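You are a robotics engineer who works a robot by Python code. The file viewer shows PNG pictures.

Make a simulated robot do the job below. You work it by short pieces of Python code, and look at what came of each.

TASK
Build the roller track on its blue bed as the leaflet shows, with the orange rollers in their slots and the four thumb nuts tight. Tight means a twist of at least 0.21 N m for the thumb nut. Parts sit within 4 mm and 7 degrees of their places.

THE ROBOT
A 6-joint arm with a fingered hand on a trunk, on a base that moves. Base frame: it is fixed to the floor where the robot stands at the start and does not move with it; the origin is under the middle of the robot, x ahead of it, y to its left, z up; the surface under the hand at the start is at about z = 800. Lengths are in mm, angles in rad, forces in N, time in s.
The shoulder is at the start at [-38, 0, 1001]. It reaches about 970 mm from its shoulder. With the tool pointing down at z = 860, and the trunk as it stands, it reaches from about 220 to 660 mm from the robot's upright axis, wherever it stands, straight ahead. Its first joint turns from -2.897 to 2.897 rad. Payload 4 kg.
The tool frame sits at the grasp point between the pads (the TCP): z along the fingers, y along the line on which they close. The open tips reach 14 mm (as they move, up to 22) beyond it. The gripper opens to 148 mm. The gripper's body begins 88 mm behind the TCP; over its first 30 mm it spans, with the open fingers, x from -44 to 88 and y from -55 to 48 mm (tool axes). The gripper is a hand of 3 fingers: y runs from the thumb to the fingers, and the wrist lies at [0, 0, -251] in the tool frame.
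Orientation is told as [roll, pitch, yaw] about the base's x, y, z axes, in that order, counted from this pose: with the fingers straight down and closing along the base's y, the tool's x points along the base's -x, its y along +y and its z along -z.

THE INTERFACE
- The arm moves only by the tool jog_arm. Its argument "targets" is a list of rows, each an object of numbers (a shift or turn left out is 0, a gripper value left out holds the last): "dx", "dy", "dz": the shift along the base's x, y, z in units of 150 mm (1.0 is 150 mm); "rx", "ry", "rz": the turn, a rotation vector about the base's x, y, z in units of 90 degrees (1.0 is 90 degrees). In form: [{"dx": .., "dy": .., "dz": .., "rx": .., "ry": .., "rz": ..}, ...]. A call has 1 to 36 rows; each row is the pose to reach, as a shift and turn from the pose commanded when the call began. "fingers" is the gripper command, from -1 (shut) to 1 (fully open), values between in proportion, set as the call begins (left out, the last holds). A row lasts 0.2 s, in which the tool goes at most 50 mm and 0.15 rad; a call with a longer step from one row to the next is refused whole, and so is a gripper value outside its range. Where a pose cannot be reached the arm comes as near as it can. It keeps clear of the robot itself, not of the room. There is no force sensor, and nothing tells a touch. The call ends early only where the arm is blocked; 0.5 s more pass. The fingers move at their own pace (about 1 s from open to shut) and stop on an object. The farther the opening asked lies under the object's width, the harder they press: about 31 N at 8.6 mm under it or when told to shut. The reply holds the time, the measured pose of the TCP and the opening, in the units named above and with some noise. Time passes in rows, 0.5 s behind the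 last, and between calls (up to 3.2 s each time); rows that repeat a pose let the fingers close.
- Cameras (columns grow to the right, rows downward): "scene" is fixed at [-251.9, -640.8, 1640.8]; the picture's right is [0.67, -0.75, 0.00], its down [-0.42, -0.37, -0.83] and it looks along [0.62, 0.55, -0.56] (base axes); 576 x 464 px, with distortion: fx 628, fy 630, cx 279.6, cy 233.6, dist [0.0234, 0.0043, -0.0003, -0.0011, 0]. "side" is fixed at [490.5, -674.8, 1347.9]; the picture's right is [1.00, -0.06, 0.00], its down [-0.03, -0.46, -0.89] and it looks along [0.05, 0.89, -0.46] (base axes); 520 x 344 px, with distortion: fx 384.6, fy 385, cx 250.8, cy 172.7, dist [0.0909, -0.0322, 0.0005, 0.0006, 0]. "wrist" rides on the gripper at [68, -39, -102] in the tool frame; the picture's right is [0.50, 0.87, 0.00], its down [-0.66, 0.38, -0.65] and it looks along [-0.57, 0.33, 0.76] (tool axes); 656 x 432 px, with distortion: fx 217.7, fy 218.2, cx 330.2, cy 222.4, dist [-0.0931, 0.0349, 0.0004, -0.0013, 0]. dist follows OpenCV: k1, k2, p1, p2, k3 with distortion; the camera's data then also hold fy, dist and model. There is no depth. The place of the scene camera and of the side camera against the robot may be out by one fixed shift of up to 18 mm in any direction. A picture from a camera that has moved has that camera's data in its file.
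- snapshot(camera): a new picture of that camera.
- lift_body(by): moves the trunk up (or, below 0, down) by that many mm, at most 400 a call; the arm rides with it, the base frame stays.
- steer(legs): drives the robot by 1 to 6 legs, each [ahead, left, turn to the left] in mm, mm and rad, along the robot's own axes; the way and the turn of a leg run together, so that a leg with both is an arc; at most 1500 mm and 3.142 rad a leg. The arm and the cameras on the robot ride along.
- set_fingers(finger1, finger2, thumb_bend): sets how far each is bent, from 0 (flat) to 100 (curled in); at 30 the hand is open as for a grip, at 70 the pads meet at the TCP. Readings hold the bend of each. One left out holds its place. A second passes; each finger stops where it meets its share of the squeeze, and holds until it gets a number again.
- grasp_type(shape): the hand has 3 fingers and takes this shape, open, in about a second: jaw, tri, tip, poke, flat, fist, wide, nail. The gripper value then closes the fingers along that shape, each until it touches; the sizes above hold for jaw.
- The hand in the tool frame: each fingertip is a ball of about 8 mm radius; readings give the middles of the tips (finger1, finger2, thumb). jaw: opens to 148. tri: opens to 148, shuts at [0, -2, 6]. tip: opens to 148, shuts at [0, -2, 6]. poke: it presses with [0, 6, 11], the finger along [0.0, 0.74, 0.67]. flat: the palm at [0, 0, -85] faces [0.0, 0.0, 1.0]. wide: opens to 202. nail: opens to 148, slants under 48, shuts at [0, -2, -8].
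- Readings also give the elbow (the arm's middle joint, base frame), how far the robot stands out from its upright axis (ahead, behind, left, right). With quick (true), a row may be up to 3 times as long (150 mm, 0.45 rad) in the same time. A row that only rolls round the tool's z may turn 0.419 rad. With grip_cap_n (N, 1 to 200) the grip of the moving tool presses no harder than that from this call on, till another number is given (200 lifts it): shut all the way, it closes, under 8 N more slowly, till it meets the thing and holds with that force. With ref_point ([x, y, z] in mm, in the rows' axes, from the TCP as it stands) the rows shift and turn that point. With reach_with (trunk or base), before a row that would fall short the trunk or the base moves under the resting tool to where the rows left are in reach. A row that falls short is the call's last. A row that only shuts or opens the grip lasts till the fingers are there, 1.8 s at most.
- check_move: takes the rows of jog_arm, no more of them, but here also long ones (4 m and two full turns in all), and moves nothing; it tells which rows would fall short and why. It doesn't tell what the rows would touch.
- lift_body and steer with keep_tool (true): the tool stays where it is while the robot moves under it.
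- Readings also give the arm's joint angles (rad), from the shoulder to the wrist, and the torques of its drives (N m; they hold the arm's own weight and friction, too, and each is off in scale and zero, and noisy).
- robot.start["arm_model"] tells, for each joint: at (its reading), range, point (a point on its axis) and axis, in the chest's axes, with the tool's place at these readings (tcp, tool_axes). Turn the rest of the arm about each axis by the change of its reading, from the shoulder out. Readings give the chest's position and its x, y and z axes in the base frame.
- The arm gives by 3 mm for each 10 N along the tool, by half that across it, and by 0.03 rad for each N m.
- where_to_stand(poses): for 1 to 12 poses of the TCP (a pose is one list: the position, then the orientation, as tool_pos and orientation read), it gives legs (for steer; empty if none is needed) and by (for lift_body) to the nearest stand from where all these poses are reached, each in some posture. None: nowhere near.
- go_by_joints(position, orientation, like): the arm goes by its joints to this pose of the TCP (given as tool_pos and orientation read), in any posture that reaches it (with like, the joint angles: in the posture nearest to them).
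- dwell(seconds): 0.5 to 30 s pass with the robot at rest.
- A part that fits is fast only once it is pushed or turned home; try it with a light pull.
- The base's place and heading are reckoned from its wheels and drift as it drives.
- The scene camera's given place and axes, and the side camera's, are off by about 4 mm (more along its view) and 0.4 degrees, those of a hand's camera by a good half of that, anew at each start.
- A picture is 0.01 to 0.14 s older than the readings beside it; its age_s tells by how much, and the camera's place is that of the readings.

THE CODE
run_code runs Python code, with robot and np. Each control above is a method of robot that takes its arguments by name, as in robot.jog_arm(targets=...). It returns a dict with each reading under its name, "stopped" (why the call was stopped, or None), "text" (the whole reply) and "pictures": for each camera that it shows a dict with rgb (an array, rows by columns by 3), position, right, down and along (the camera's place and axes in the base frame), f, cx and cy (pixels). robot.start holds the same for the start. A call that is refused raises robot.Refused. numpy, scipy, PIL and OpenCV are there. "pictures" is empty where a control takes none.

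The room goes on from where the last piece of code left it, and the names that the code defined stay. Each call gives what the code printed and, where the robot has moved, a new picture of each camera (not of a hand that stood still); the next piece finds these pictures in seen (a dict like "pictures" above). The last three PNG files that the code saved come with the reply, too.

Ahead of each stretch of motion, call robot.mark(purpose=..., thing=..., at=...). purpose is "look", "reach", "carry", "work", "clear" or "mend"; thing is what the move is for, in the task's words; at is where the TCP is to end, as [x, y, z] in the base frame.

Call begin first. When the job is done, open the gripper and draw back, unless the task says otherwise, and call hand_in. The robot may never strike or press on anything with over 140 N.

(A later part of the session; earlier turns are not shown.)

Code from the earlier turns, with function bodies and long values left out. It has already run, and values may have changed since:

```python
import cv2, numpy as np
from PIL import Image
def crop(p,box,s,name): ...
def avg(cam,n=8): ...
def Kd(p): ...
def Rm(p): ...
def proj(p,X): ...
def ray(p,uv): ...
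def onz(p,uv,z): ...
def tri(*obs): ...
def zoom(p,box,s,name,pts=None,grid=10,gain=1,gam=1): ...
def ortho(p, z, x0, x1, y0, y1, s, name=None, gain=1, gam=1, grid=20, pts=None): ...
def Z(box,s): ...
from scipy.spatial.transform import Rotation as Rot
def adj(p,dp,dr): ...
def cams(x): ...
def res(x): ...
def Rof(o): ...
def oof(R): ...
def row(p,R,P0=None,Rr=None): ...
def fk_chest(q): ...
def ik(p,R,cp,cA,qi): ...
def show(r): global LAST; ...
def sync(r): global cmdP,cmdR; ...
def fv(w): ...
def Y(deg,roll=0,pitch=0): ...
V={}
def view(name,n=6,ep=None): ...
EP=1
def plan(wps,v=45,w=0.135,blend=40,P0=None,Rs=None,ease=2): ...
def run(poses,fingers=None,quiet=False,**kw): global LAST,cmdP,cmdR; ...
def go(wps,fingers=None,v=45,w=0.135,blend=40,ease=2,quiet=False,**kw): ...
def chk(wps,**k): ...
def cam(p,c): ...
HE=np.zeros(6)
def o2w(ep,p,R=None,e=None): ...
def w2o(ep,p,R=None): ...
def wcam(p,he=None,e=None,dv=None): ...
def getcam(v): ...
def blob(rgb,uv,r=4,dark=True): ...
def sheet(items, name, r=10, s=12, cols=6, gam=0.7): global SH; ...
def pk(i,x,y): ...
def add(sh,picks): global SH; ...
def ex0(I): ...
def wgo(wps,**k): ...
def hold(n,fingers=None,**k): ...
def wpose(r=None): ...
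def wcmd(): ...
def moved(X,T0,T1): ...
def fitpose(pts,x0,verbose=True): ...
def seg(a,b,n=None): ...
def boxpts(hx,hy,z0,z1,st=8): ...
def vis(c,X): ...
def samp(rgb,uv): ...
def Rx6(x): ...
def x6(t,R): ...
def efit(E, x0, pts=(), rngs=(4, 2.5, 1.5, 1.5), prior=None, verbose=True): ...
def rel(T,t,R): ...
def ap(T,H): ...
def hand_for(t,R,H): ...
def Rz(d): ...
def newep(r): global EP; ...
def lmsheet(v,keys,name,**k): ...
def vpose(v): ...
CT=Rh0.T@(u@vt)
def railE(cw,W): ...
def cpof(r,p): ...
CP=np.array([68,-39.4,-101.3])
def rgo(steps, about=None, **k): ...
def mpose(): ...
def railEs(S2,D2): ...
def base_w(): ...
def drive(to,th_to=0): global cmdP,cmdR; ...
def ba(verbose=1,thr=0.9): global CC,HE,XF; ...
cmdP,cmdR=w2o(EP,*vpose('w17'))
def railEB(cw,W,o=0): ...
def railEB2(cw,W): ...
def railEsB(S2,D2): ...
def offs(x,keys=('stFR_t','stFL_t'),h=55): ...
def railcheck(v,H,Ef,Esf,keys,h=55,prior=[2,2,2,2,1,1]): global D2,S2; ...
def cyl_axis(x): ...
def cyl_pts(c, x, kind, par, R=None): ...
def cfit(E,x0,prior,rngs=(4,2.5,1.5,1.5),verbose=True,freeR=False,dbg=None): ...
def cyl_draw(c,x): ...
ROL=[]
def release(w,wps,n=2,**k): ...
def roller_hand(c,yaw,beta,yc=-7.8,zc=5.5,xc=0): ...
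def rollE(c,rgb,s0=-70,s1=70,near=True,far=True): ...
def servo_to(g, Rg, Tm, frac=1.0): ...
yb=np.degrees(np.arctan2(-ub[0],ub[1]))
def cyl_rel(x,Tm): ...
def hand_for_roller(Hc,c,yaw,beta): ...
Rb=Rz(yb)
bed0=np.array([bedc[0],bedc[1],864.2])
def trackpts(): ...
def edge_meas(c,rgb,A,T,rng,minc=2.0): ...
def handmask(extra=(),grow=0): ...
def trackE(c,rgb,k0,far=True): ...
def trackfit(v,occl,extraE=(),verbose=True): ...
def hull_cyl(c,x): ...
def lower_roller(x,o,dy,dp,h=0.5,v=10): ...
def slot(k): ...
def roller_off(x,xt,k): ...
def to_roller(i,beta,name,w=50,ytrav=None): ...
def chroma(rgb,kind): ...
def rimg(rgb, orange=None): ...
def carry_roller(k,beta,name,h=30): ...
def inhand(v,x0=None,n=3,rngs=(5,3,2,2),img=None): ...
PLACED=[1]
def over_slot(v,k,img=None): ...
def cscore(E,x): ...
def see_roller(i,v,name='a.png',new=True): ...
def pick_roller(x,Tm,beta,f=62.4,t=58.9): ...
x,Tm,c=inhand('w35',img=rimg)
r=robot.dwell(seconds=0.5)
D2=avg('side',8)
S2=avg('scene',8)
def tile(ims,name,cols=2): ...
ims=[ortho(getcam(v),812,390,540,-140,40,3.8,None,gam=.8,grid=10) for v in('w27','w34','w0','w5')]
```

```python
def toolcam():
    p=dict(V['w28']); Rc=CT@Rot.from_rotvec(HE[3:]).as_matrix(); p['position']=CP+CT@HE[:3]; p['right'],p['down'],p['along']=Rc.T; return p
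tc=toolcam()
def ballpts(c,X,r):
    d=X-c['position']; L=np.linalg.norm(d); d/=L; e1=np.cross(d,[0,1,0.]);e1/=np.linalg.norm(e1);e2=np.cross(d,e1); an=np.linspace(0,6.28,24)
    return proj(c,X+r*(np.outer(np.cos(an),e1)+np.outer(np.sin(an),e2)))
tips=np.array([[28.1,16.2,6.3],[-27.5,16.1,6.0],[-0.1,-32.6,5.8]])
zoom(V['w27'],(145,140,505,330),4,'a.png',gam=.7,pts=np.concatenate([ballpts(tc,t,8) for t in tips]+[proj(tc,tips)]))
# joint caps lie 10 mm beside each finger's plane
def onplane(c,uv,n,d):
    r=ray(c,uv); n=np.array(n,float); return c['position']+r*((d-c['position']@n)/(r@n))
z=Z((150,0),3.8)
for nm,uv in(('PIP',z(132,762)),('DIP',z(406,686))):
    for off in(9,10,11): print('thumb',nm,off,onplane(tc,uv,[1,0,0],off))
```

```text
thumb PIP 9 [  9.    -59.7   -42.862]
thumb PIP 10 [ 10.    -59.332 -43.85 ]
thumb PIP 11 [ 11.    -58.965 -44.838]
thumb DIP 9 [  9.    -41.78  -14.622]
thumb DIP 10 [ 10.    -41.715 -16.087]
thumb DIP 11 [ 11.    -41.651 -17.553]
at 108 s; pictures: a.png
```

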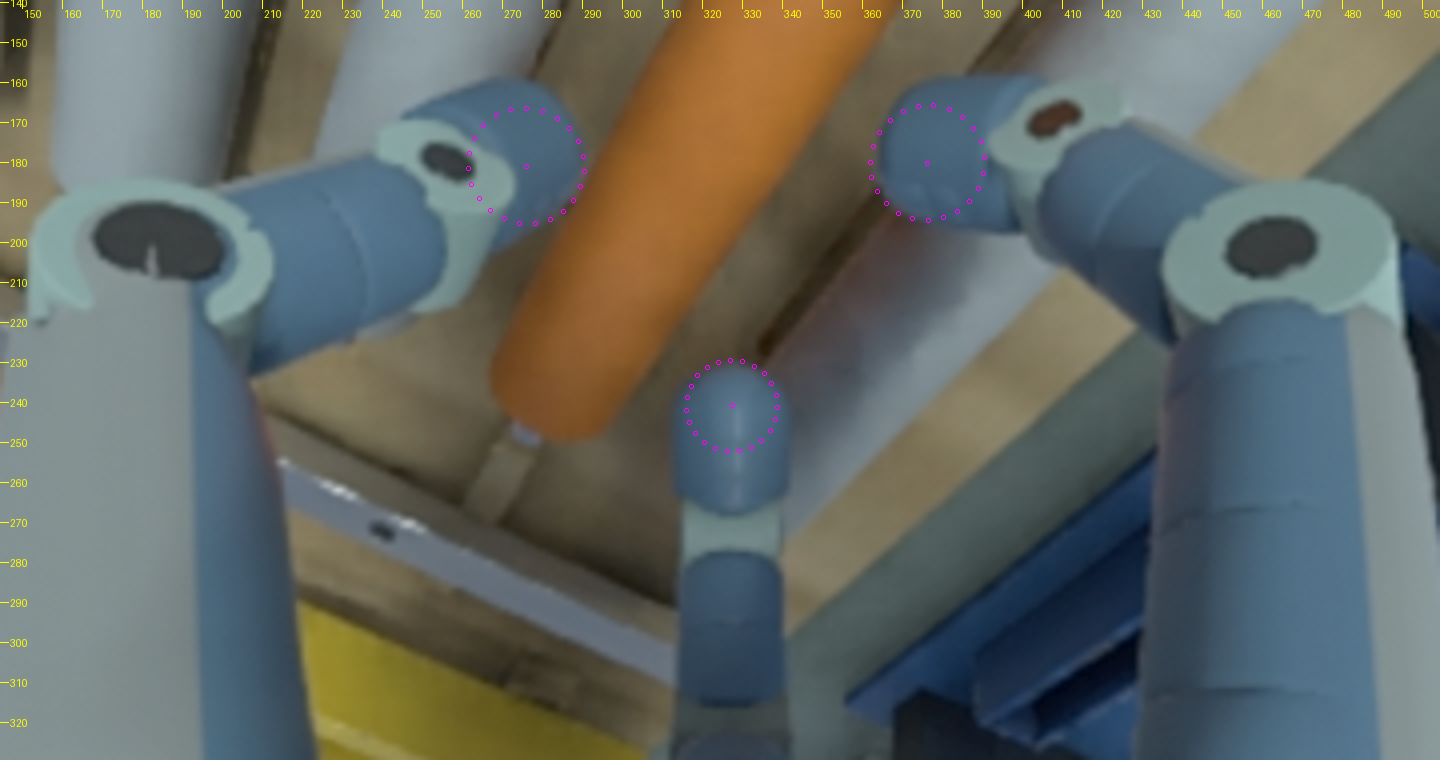

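```python
ROL[5][:2]=[467.3,-60.4]; ROL[5][3]=3.0
x,Tm=see_roller(5,'w35',new=False)
robot.mark(purpose='mend',thing='second orange roller',at=list(roller_hand(np.r_[x[:2],824.2],x[3],9,zc=3)[0]))
g,Rg=roller_hand(np.r_[x[:2],824.2],x[3],9,yc=-8,zc=2.3); Tm=mpose(); gc,Rc=servo_to(g,Rg,Tm,.7)
ps=plan([w2o(EP,gc+[0,0,24],Rc),w2o(EP,gc,Rc)],v=12,blend=5)
run([(cmdP.copy(),cmdR.copy())]+ps,47)
x2,Tm,c=inhand('w36',x0=np.r_[x[:5]],img=rimg)
zoom(V['w36'],(150,0,520,330),3.6,'a.png',gam=.6,pts=np.concatenate([vis(c,cyl_draw(c,q)) for q in(x2,np.r_[ROL[4][:2],824.2,2.6,0],np.r_[ROL[6][:2],824.2,2.6,0])]),grid=0)
```

```text
roller [467.02 -59.38 825.35   1.99   0.    15.8 ] score [7.883 7.143 8.193 7.05 ] moved [-0.3  1. ]
t 110.1 stopped: None | pos [464.5, -53.7, 828.8] ori [-0.153, 0.001, 0.047] w 47.1 
  tips [[26.4, 13.6, 5.3], [-26.7, 14.5, 4.9], [0.3, -32.2, 5.7]] bend [58.0, 58.0, 58.0] 
  q [0.654, 0.805, 0.0, 1.758, -0.147, 0.408, -2.131] tq [0.24, -13.3, -1.31, -2.23, 0.04, 0.1, 0.19] 
  base [72.1, 296.7, 0.008] chest [26.8, 298.0, 1155.1] [0.9951, 0.0037, -0.0983] travel [-300.0, 17.0] out [455.0, 260.0, 335.0, 418.0]
  err [-1.1 -1.3  3.3] [0.23 0.09 0.2 ] rows 7
cyl [466.06 -60.82 824.85   2.74  -0.03  15.8 ] [(29, -0.1), (30, 0.1), (8, -0.0), (10, 0.0)]
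in hand [-0.162 -8.079  5.285] [ 0.415 -0.063]
at 110 s; pictures: scene, wrist, side, a.png
```

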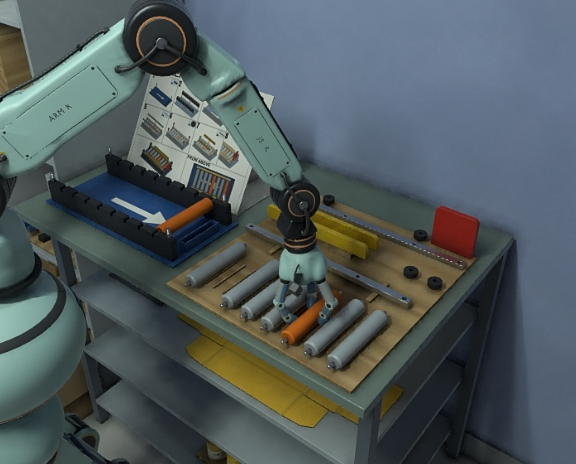

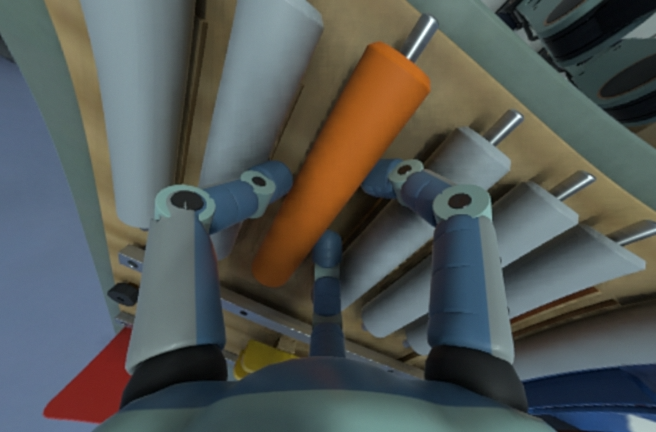

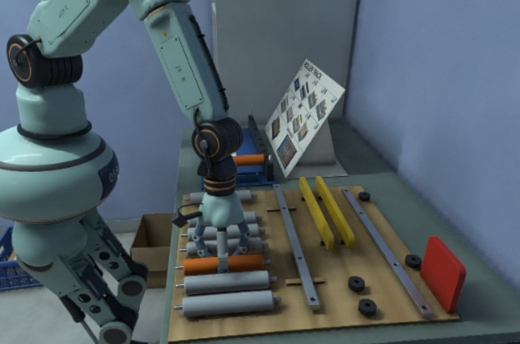

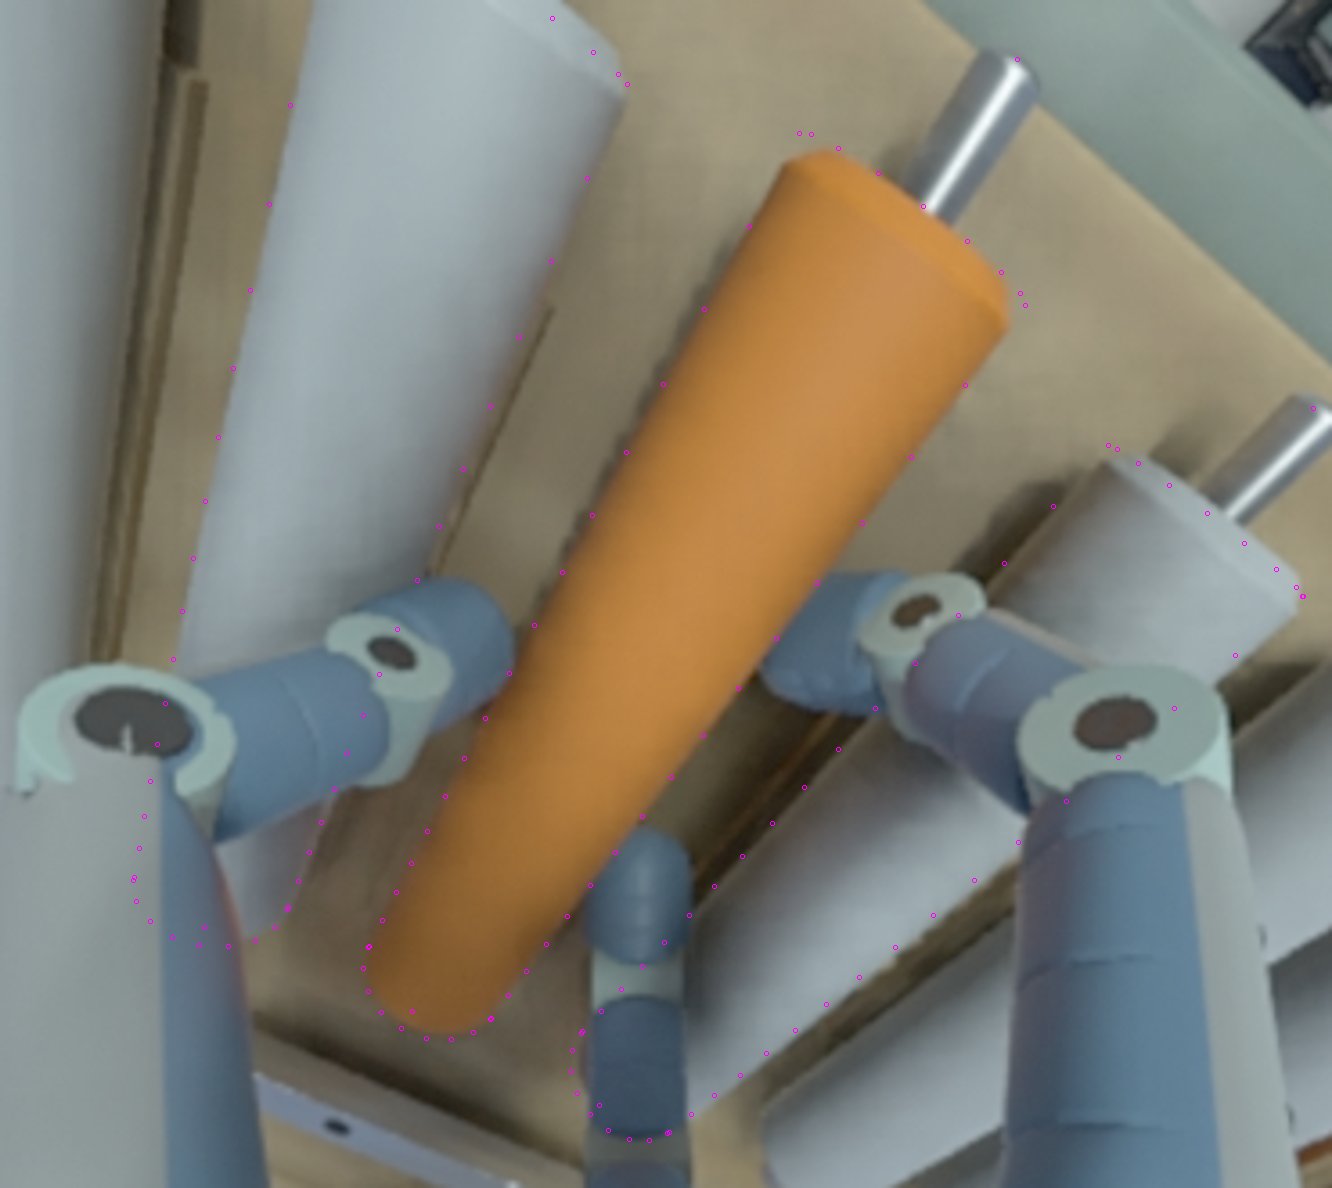

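```python
A,u=cyl_axis(x2)
rgo([([0,0,0.5],u*5.5)],about=A-[0,0,3],v=5,w=0.035)
x2,Tm,c=inhand('w37',x0=np.r_[x2[:5]],img=rimg)
zoom(V['w37'],(150,0,520,330),3.6,'a.png',gam=.6,pts=np.concatenate([vis(c,cyl_draw(c,q)) for q in(x2,np.r_[ROL[4][:2],824.2,2.6,0],np.r_[ROL[6][:2],824.2,2.6,0])]),grid=0)
```

```text
t 111.5 stopped: None | pos [464.6, -54.1, 826.2] ori [-0.06, 0.004, 0.045] w 46.6 
  tips [[27.6, 16.2, 6.0], [-28.2, 15.9, 6.6], [0.3, -32.2, 5.7]] bend [57.0, 57.0, 57.0] 
  q [0.688, 0.829, 0.0, 1.695, 0.031, 0.503, -2.325] tq [-0.06, -17.88, -1.29, -3.72, 0.17, 0.12, 0.22] 
  base [72.1, 296.7, 0.008] chest [27.5, 297.4, 1156.0] [0.9951, 0.0038, -0.0992] travel [-300.0, 17.0] out [455.0, 260.0, 334.0, 423.0]
  err [-1.  -1.4 -0.7] [0.06 0.19 0.09] rows 5
cyl [468.23 -60.84 826.14   3.13  -1.22  15.8 ] [(26, 0.4), (29, 0.0), (8, 0.1), (10, -0.1)]
in hand [ 0.161 -7.898  0.835] [0.784 0.985]
at 111 s; pictures: scene, wrist, side, a.png
```

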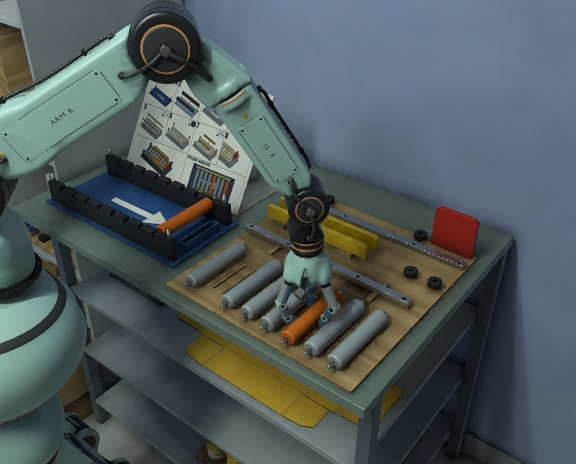

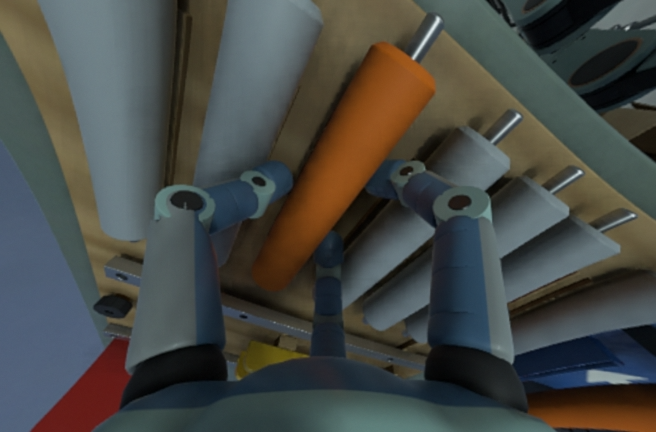

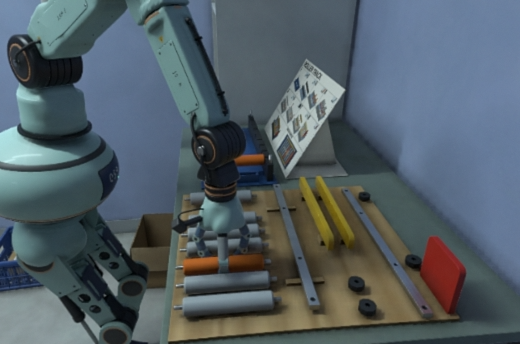

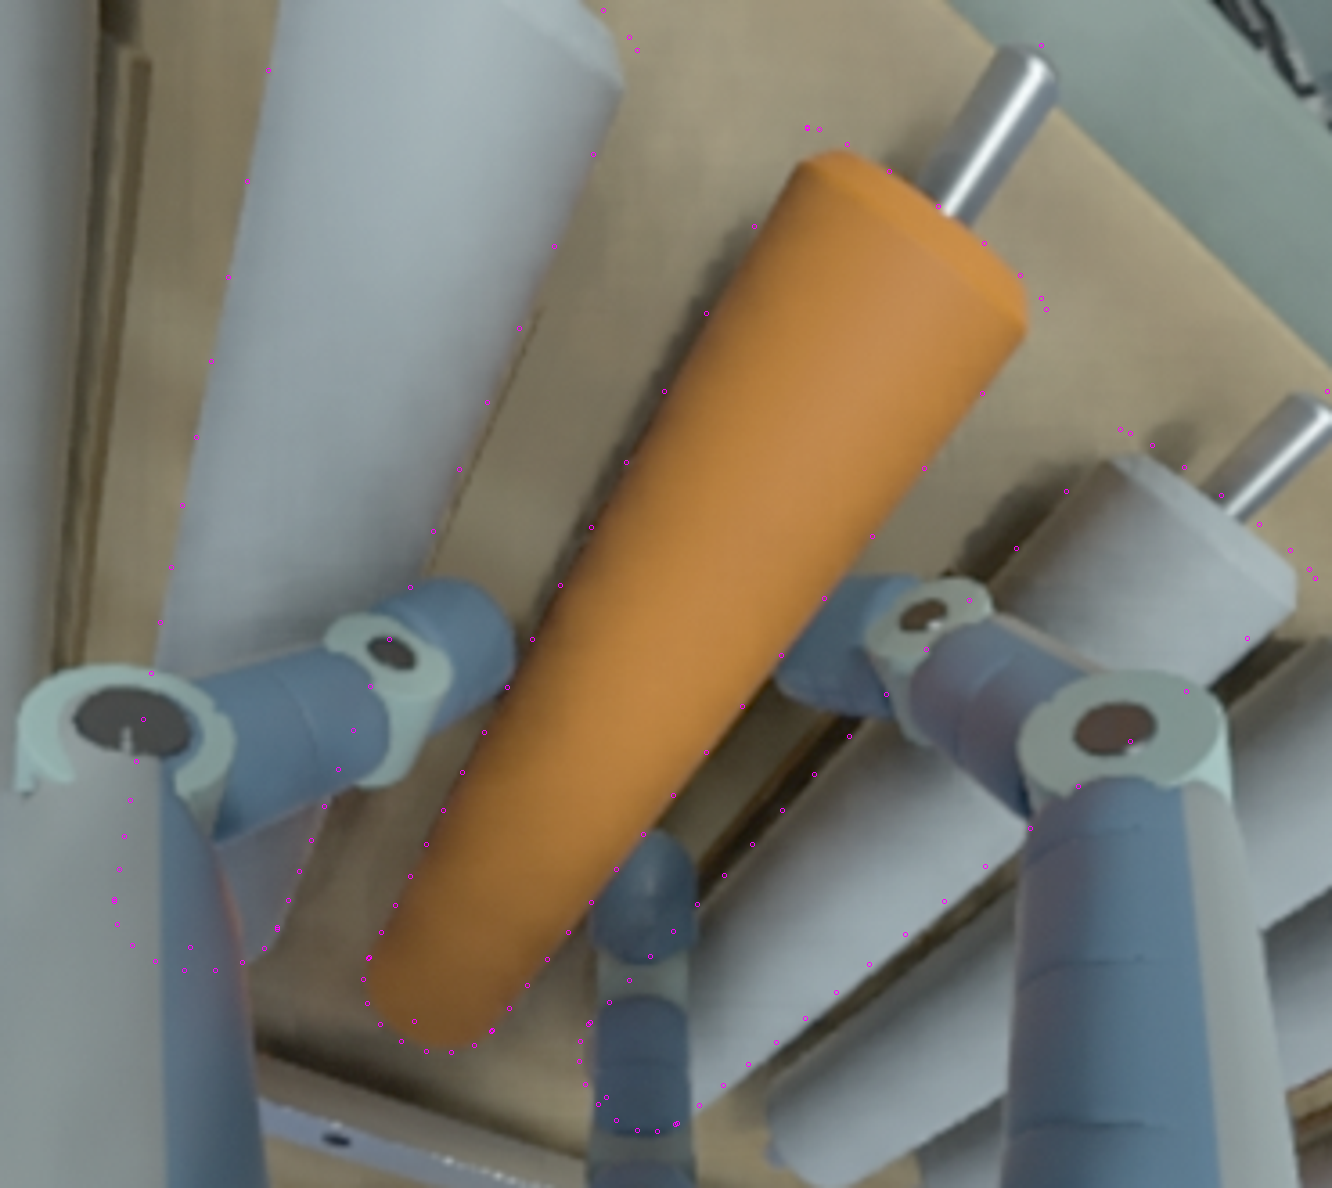

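```python
hold(3,fingers=42)
robot.mark(purpose='carry',thing='second orange roller',at=list(slot(4)+[0,8,3]))
rgo([([0,0,45],[0,0,0])],v=15)
def inhand(v,n=3,img=None,zs=(1,4,7),new=True):
    if new: view(v,n)
    c=getcam(v); Tm=vpose(v); E=rollE(c,V[v]['rgb'] if img is None else img(V[v]['rgb'])); best=None
    for z in zs:
      for dx in(-2.5,1.5):
        A=Tm[0]+Tm[1]@[dx,-7.8,z]; u=-Tm[1][:,0]
        x=cfit(E,np.r_[A,np.degrees(np.arctan2(u[1],u[0])),np.degrees(np.arcsin(u[2]))],[3,2,3,2,2],rngs=(5,3,2,1.5),verbose=False); s=cscore(E,x)
        if best is None or s.sum()>best[0]: best=(s.sum(),x,s)
    x=best[1]; A,u=cyl_axis(x)
    print('roller',np.round(x[:5],1),'in hand',np.round(Tm[1].T@(A-Tm[0]),1),np.round(np.degrees(Tm[1].T@u)[1:],1),'score',best[2])
    return x,Tm,c
x,Tm,c=inhand('w38',img=rimg)
zoom(V['w38'],(150,0,520,330),2.6,'a.png',gam=.6,pts=vis(c,cyl_draw(c,x)),grid=0)
```

```text
t 112.8 stopped: None | pos [463.5, -53.7, 827.0] ori [-0.06, 0.004, 0.045] w 41.4 
  tips [[22.4, 14.2, 4.4], [-21.8, 15.0, 5.0], [-0.4, -29.7, 5.5]] bend [60.0, 61.0, 58.0] 
  q [0.688, 0.831, 0.0, 1.696, 0.033, 0.501, -2.325] tq [1.33, -19.3, -1.26, -4.82, -0.34, -0.3, 0.21] 
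  base [72.1, 296.7, 0.008] chest [27.6, 297.7, 1156.0] [0.9951, 0.0038, -0.0992] travel [-300.0, 17.0] out [452.0, 260.0, 334.0, 421.0]
  err [-2.1 -1.   0.1] [0.06 0.19 0.09] rows 3
t 114.1 stopped: None | pos [464.9, -53.8, 870.8] ori [-0.062, 0.001, 0.045] w 42.9 
  tips [[23.1, 15.2, 6.0], [-22.6, 14.6, 5.8], [-0.4, -29.7, 5.5]] bend [60.0, 60.0, 58.0] 
  q [0.691, 0.735, 0.0, 1.716, 0.028, 0.574, -2.321] tq [0.73, -18.33, -1.15, -5.45, -0.31, -0.11, 0.18] 
  base [72.1, 296.7, 0.008] chest [27.5, 297.6, 1156.0] [0.9951, 0.0038, -0.0991] travel [-300.0, 17.0] out [453.0, 260.0, 334.0, 421.0]
  err [-0.7 -1.1 -1.1] [-0.05  0.01  0.09] rows 5
roller [469.5 -60.6 870.3   1.9  -1.2] in hand [-0.3 -7.8  1.8] [-0.2  1.1] score [7.928 6.815 8.105 8.438]
at 114 s; pictures: scene, wrist, side, a.png
```

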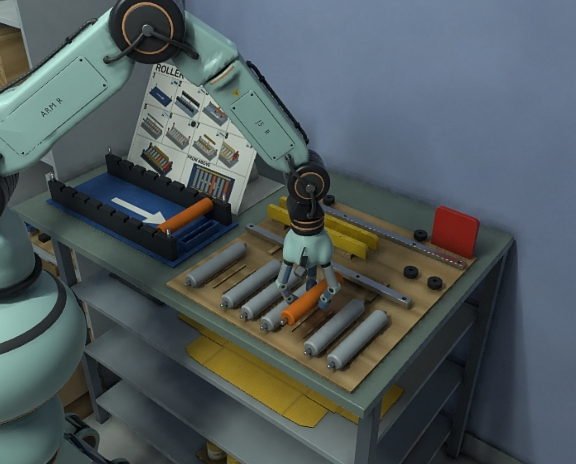

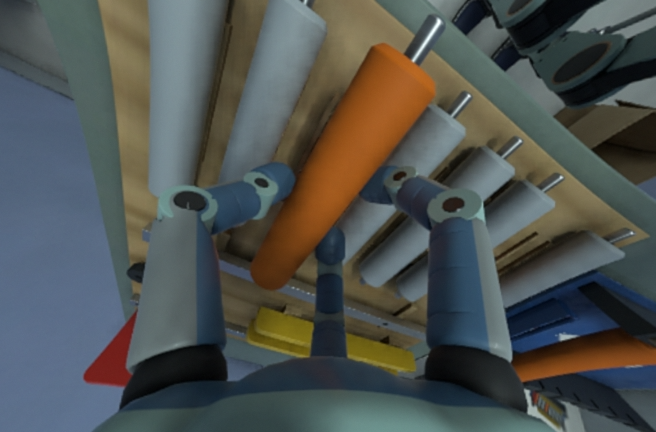

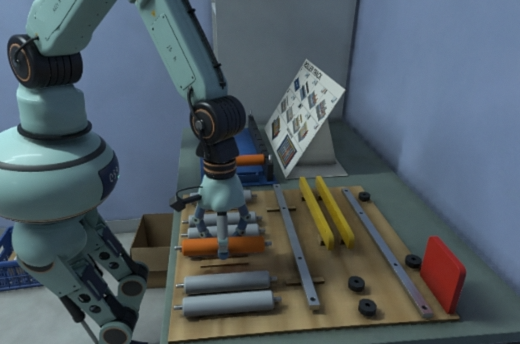

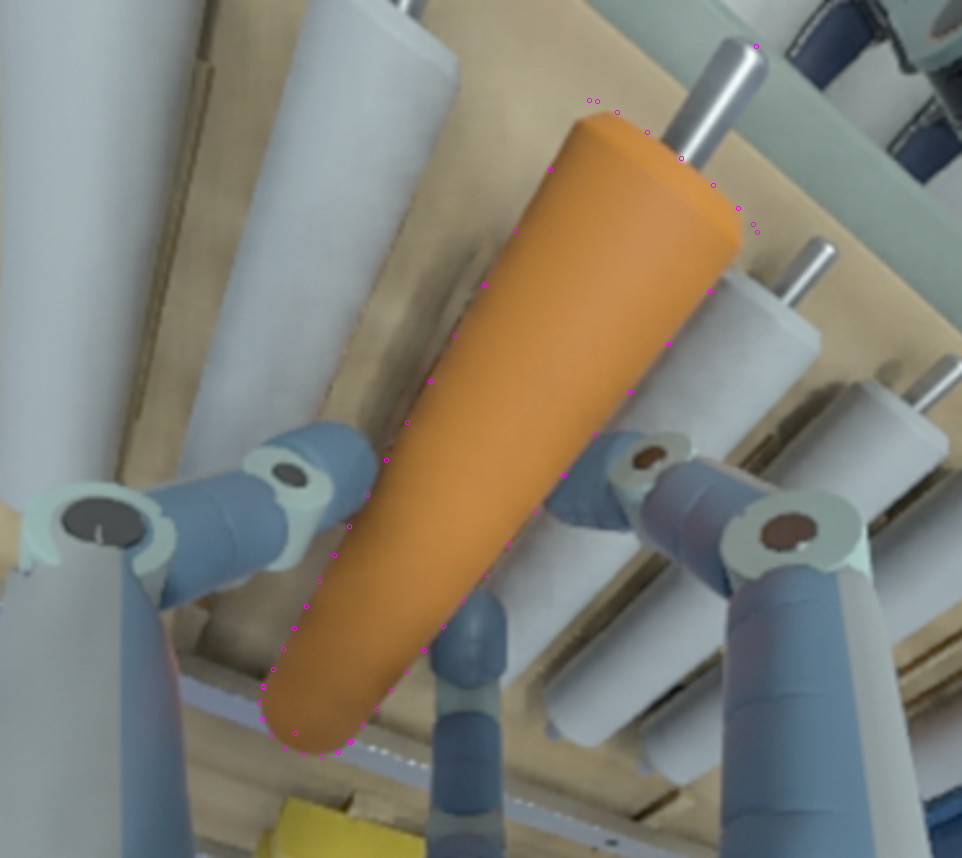

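```python
def carry_roller(k,beta,name,h=30,Hc=None,lift=0):
    Hc=Hc or (np.array([-0.5,-7.8,2.3]),np.array([-1.,0,0.008]))
    ph,Rh=hand_for_roller(Hc,slot(k)+[0,0,h],yb,beta); p,R=wcmd()
    robot.mark(purpose='carry',thing=name,at=list(ph-[0,0,h]))
    wp=([(p+[0,0,lift],R)] if lift else [])+[([p[0]+12,min(p[1]+80,262),918],R),([ph[0]+(2 if k>1 else 0),ph[1]-25,921],Rh),(ph,Rh)]
    wgo(wp,v=40,blend=20)
carry_roller(4,4,'second orange roller',Hc=cyl_rel(x,Tm))
x,Tm,c=inhand('w39',n=4,img=rimg)
def bedortho(v,z,x0,x1,y0,y1,s,name=None,gam=.5,xt=None,pts=None):
    # ortho in the bed's frame
    c=dict(getcam(v)) if isinstance(v,str) else dict(v); R=Rb if xt is None else Rx6(xt); o=bed0 if xt is None else xt[:3]
    c['position']=R.T@(c['position']-o)
    for k in('right','down','along'): c[k]=R.T@c[k]
    return ortho(c,z,x0,x1,y0,y1,s,name,gam=gam,grid=10,pts=pts)
sl=[[xx,47*k+23.5+d] for k in range(-4,4) for d in(-7,7) for xx in(-99.2,-81.2)]
tile([bedortho(v,0,-110,-65,-100,150,5.6,pts=sl) for v in('w33','w39')]+[bedortho(v,0,-110,-65,-194,56,5.6,pts=sl) for v in('w30','w31')],'a.png',1)
```

```text
t 118.0 stopped: None | pos [487.9, 501.1, 886.1] ori [-0.07, -0.018, 0.083] w 42.1 
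  tips [[22.7, 15.0, 5.9], [-24.6, 14.7, 6.5], [-0.4, -29.7, 5.5]] bend [59.0, 59.0, 58.0] 
  q [-0.476, 0.613, 0.0, 1.909, -0.222, 0.553, -0.984] tq [-0.6, -16.78, -1.4, -4.87, -0.12, -0.14, 0.09] 
  base [72.1, 296.7, 0.008] chest [27.5, 297.7, 1156.0] [0.9951, 0.0038, -0.0992] travel [-300.0, 17.0] out [476.0, 260.0, 334.0, 260.0]
  err [-1.8 -1.4 -1.9] [-0.02  0.1  -0.2 ] rows 17
roller [494.  494.8 884.9   4.    0.1] in hand [-0.2 -8.4  1.9] [-0.3  1. ] score [9.267 9.    8.958 9.308]
at 118 s; pictures: scene, wrist, side, a.png
```

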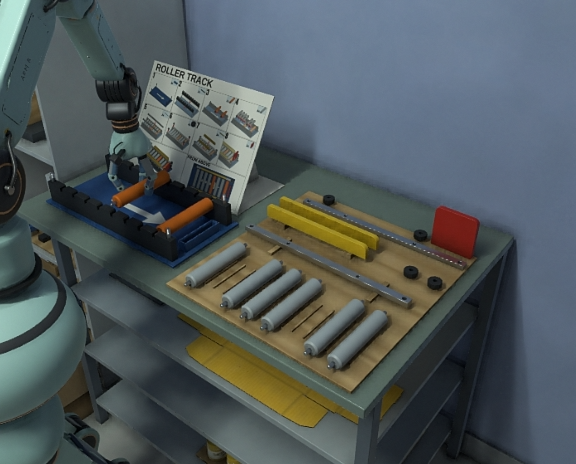

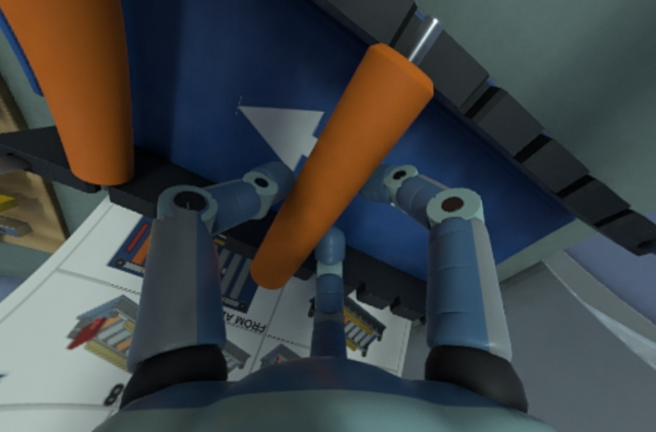

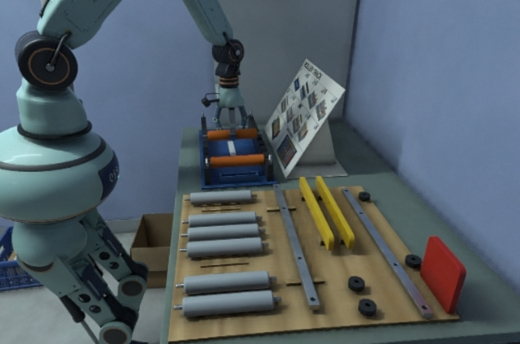

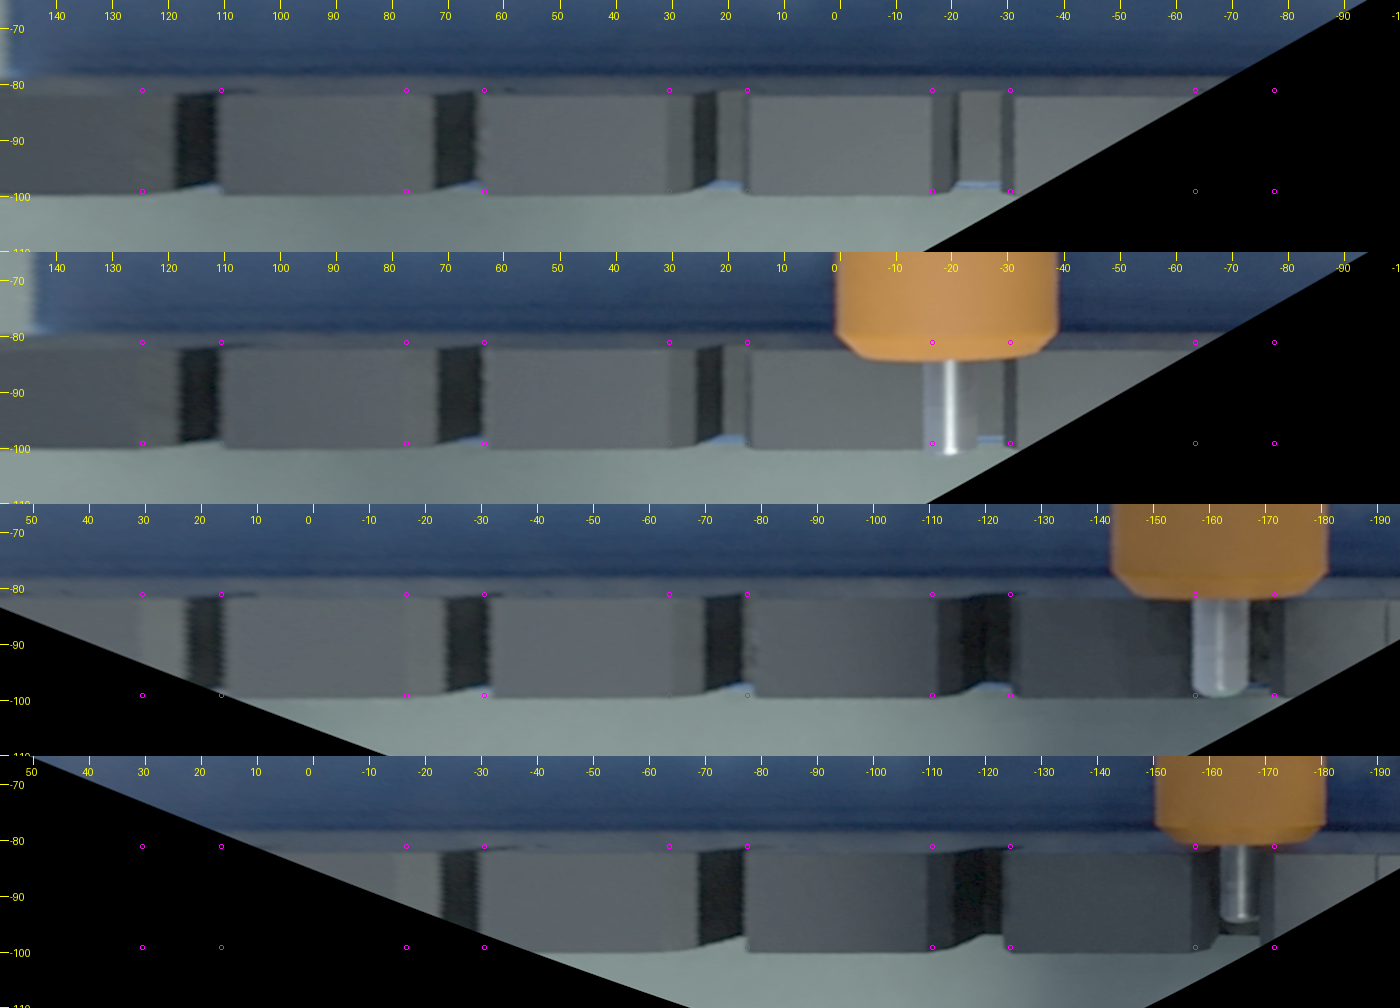

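```python
import inspect
x,o,dy,dp=over_slot('w40',4)
print(wcmd()[0],vpose('w40')[0], np.degrees(oof(wcmd()[1])))
bedortho('w40',0,20,130,-70,30,8,'b.png')
Image.fromarray(V['w40']['rgb']).resize((1312,864),Image.BICUBIC).save('c.png')
```

```text
roller [494.2 495.  884.7   4.4   0.2] in hand [-0.5 -8.3  2. ] [-0.   0.9] score [6.885 6.901 9.117 7.143]
pose [493.66 518.3  864.55   0.25  -0.04   4.31] sd [0.06 0.14 0.1  0.07 0.03 0.02]
 edges [0, (13, -0.0), 0, (9, 0.1), 0, 0, 0, (7, -0.1), (18, 0.1), (3, 0.1), (14, -0.0), 0, (11, -0.0), (7, 0.0), (10, -0.0), (6, 0.0), (11, -0.1), (10, 0.4), (10, -0.2), (20, 0.0)]
offset from slot [-1.3  0.2 27.7] yaw 0.04 pitch 0.46
[495.417 503.43  888.   ] [493.107 503.303 886.143] [-4.002 -1.129  4.575]
at 118 s; pictures: a.png, b.png, c.png
```

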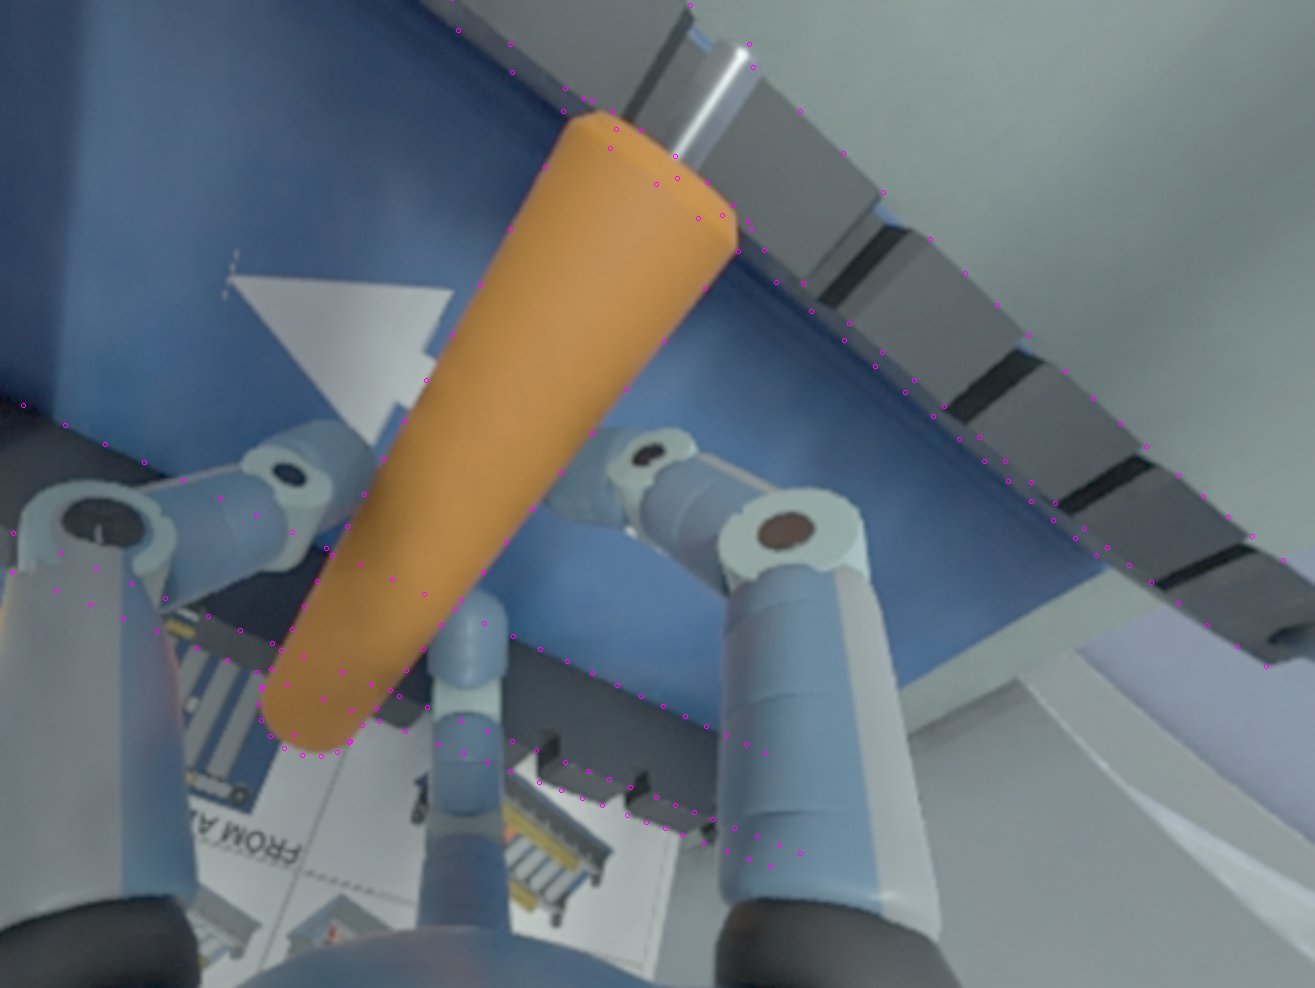

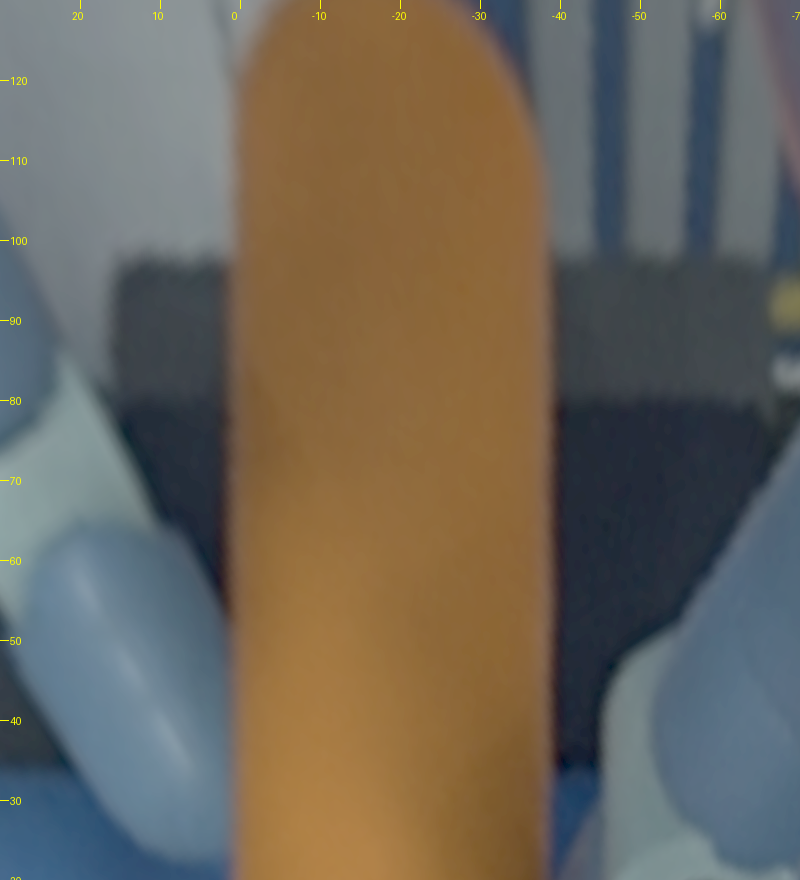

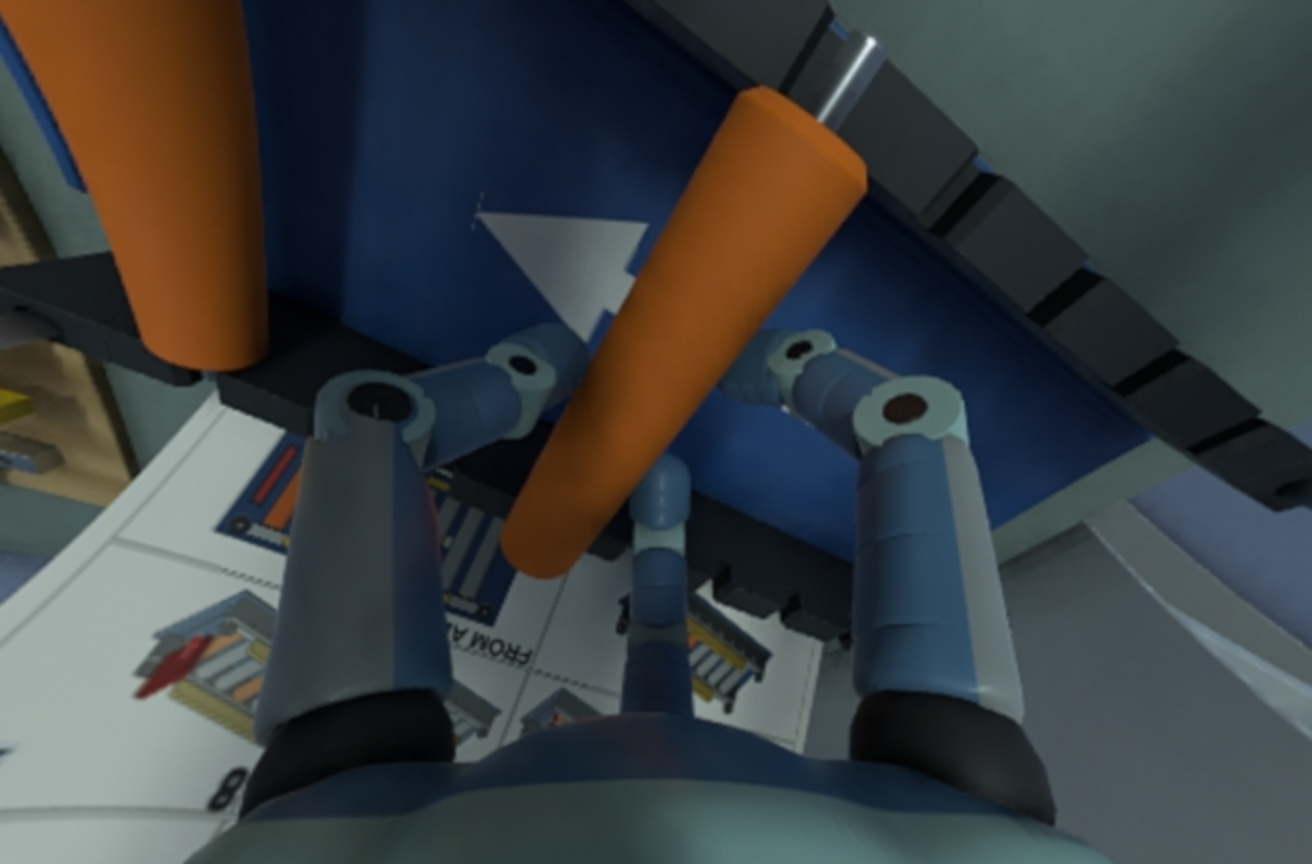

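```python
robot.mark(purpose='carry',thing='second orange roller',at=list(wcmd()[0]+[1.3,0,-27.2]))
r=lower_roller(x,o,dy,dp*0.6)
x,o,dy,dp=over_slot('w41',4)
```

```text
t 119.5 stopped: None | pos [490.0, 502.3, 860.5] ori [-0.068, -0.017, 0.083] w 43.4 
  tips [[24.2, 13.4, 5.8], [-22.9, 14.5, 5.1], [-0.4, -29.7, 5.5]] bend [60.0, 60.0, 58.0] 
  q [-0.473, 0.67, 0.0, 1.897, -0.237, 0.508, -0.969] tq [-0.6, -17.61, -1.26, -5.04, -0.26, -0.21, 0.06] 
  base [72.1, 296.7, 0.008] chest [27.6, 297.7, 1156.0] [0.9951, 0.0038, -0.0993] travel [-300.0, 17.0] out [478.0, 260.0, 334.0, 260.0]
  err [-1.  -0.1 -0.3] [ 0.12 -0.11 -0.15] rows 5
roller [495.6 495.7 861.2   4.8   2.6] in hand [ 0.4 -8.3 -0.8] [ 0.2 -1.6] score [7.077 7.011 9.279 6.579]
pose [494.53 516.99 864.88   0.63   0.03   4.4 ] sd [0.05 0.11 0.06 0.05 0.03 0.02]
 edges [0, (13, -0.1), 0, (16, 0.2), 0, 0, 0, (6, -0.1), (25, 0.1), (6, 0.0), (18, 0.0), 0, (14, -0.0), (7, -0.1), 0, (6, -0.1), (14, -0.1), (14, 0.3), (15, -0.1), (19, -0.1)]
offset from slot [-0.5  2.2  3.8] yaw 0.38 pitch 3.27
at 119 s; pictures: scene, wrist, side, a.png
```

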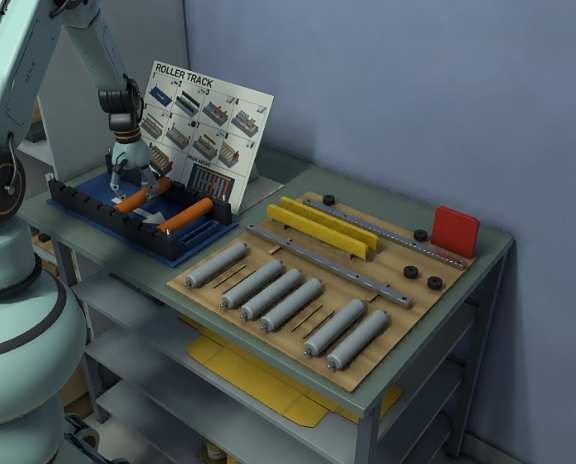

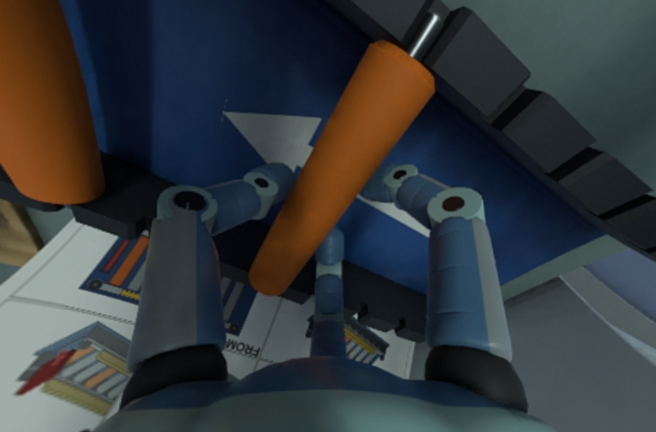

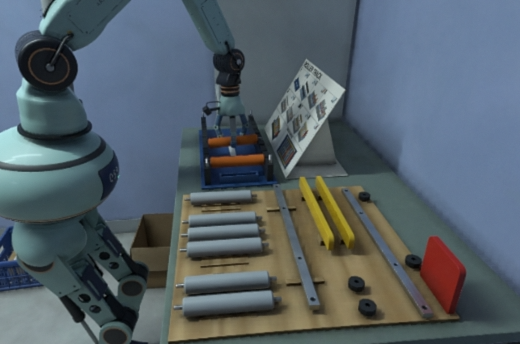

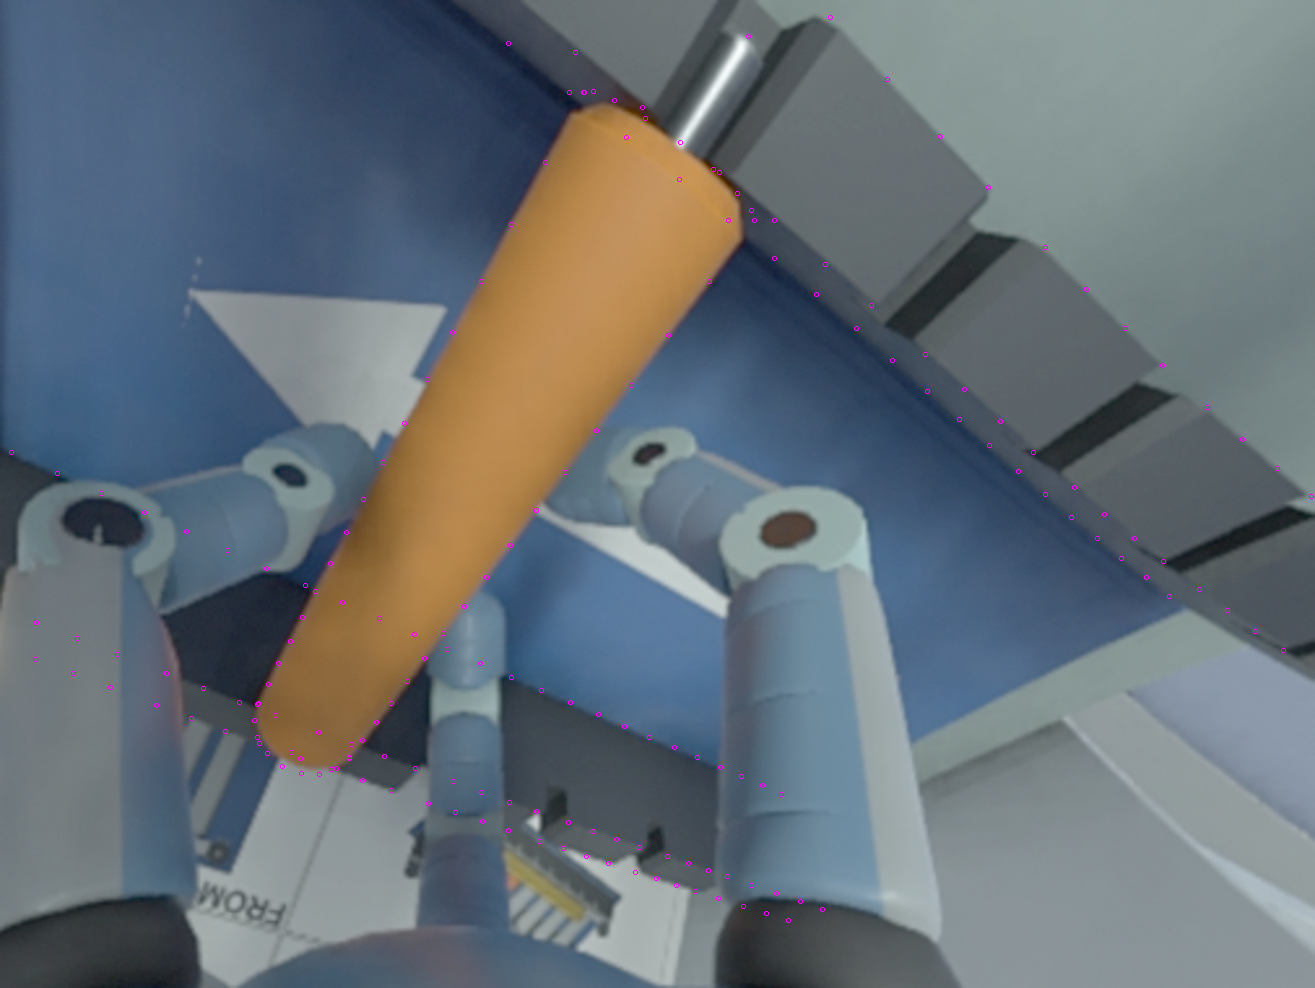

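```python
robot.mark(purpose='carry',thing='second orange roller',at=list(wcmd()[0]+[0,-1.5,0]))
r=rgo([([0.3,-1.5,0],[0,0,-0.3])],about=x[:3],v=8,quiet=True)
p,R=wcmd()
robot.mark(purpose='clear',thing='second orange roller',at=list(p+[0,0,45]))
r=release(52,[(p+[0,0,45],R)],v=30)
PLACED+=[4]
def seated(v,k,img=None,new=True,name='a.png'):
    if new: view(v,3)
    c=getcam(v); E=rollE(c,V[v]['rgb'] if img is None else img(V[v]['rgb']))
    x=cfit(E,np.r_[slot(k),yb,0],[3,3,3,2,2],rngs=(5,3,2,1.5),verbose=False)
    A,u=cyl_axis(x); print('slot',k,'offset',np.round(Rb.T@(A-slot(k)),1),'yaw/pitch',np.round(x[3:5]-[yb,0],2),'score',cscore(E,x))
    if name: zoom(V[v],(100,0,560,330),2.6,name,gam=.6,pts=vis(c,cyl_draw(c,x)),grid=0)
    return x
seated('w42',4)
```

```text
err [-1.9  0.6 -0.3] [ 0.11 -0.11  0.15] rows 1
  err [-0.8 -1.3 -0.4] [ 0.12 -0.23  0.03] rows 6
slot 4 offset [-1.6 -0.6  1.2] yaw/pitch [-0.06 -0.33] score [7.789 7.205 8.903 7.374]
at 122 s; pictures: scene, wrist, side, a.png
```

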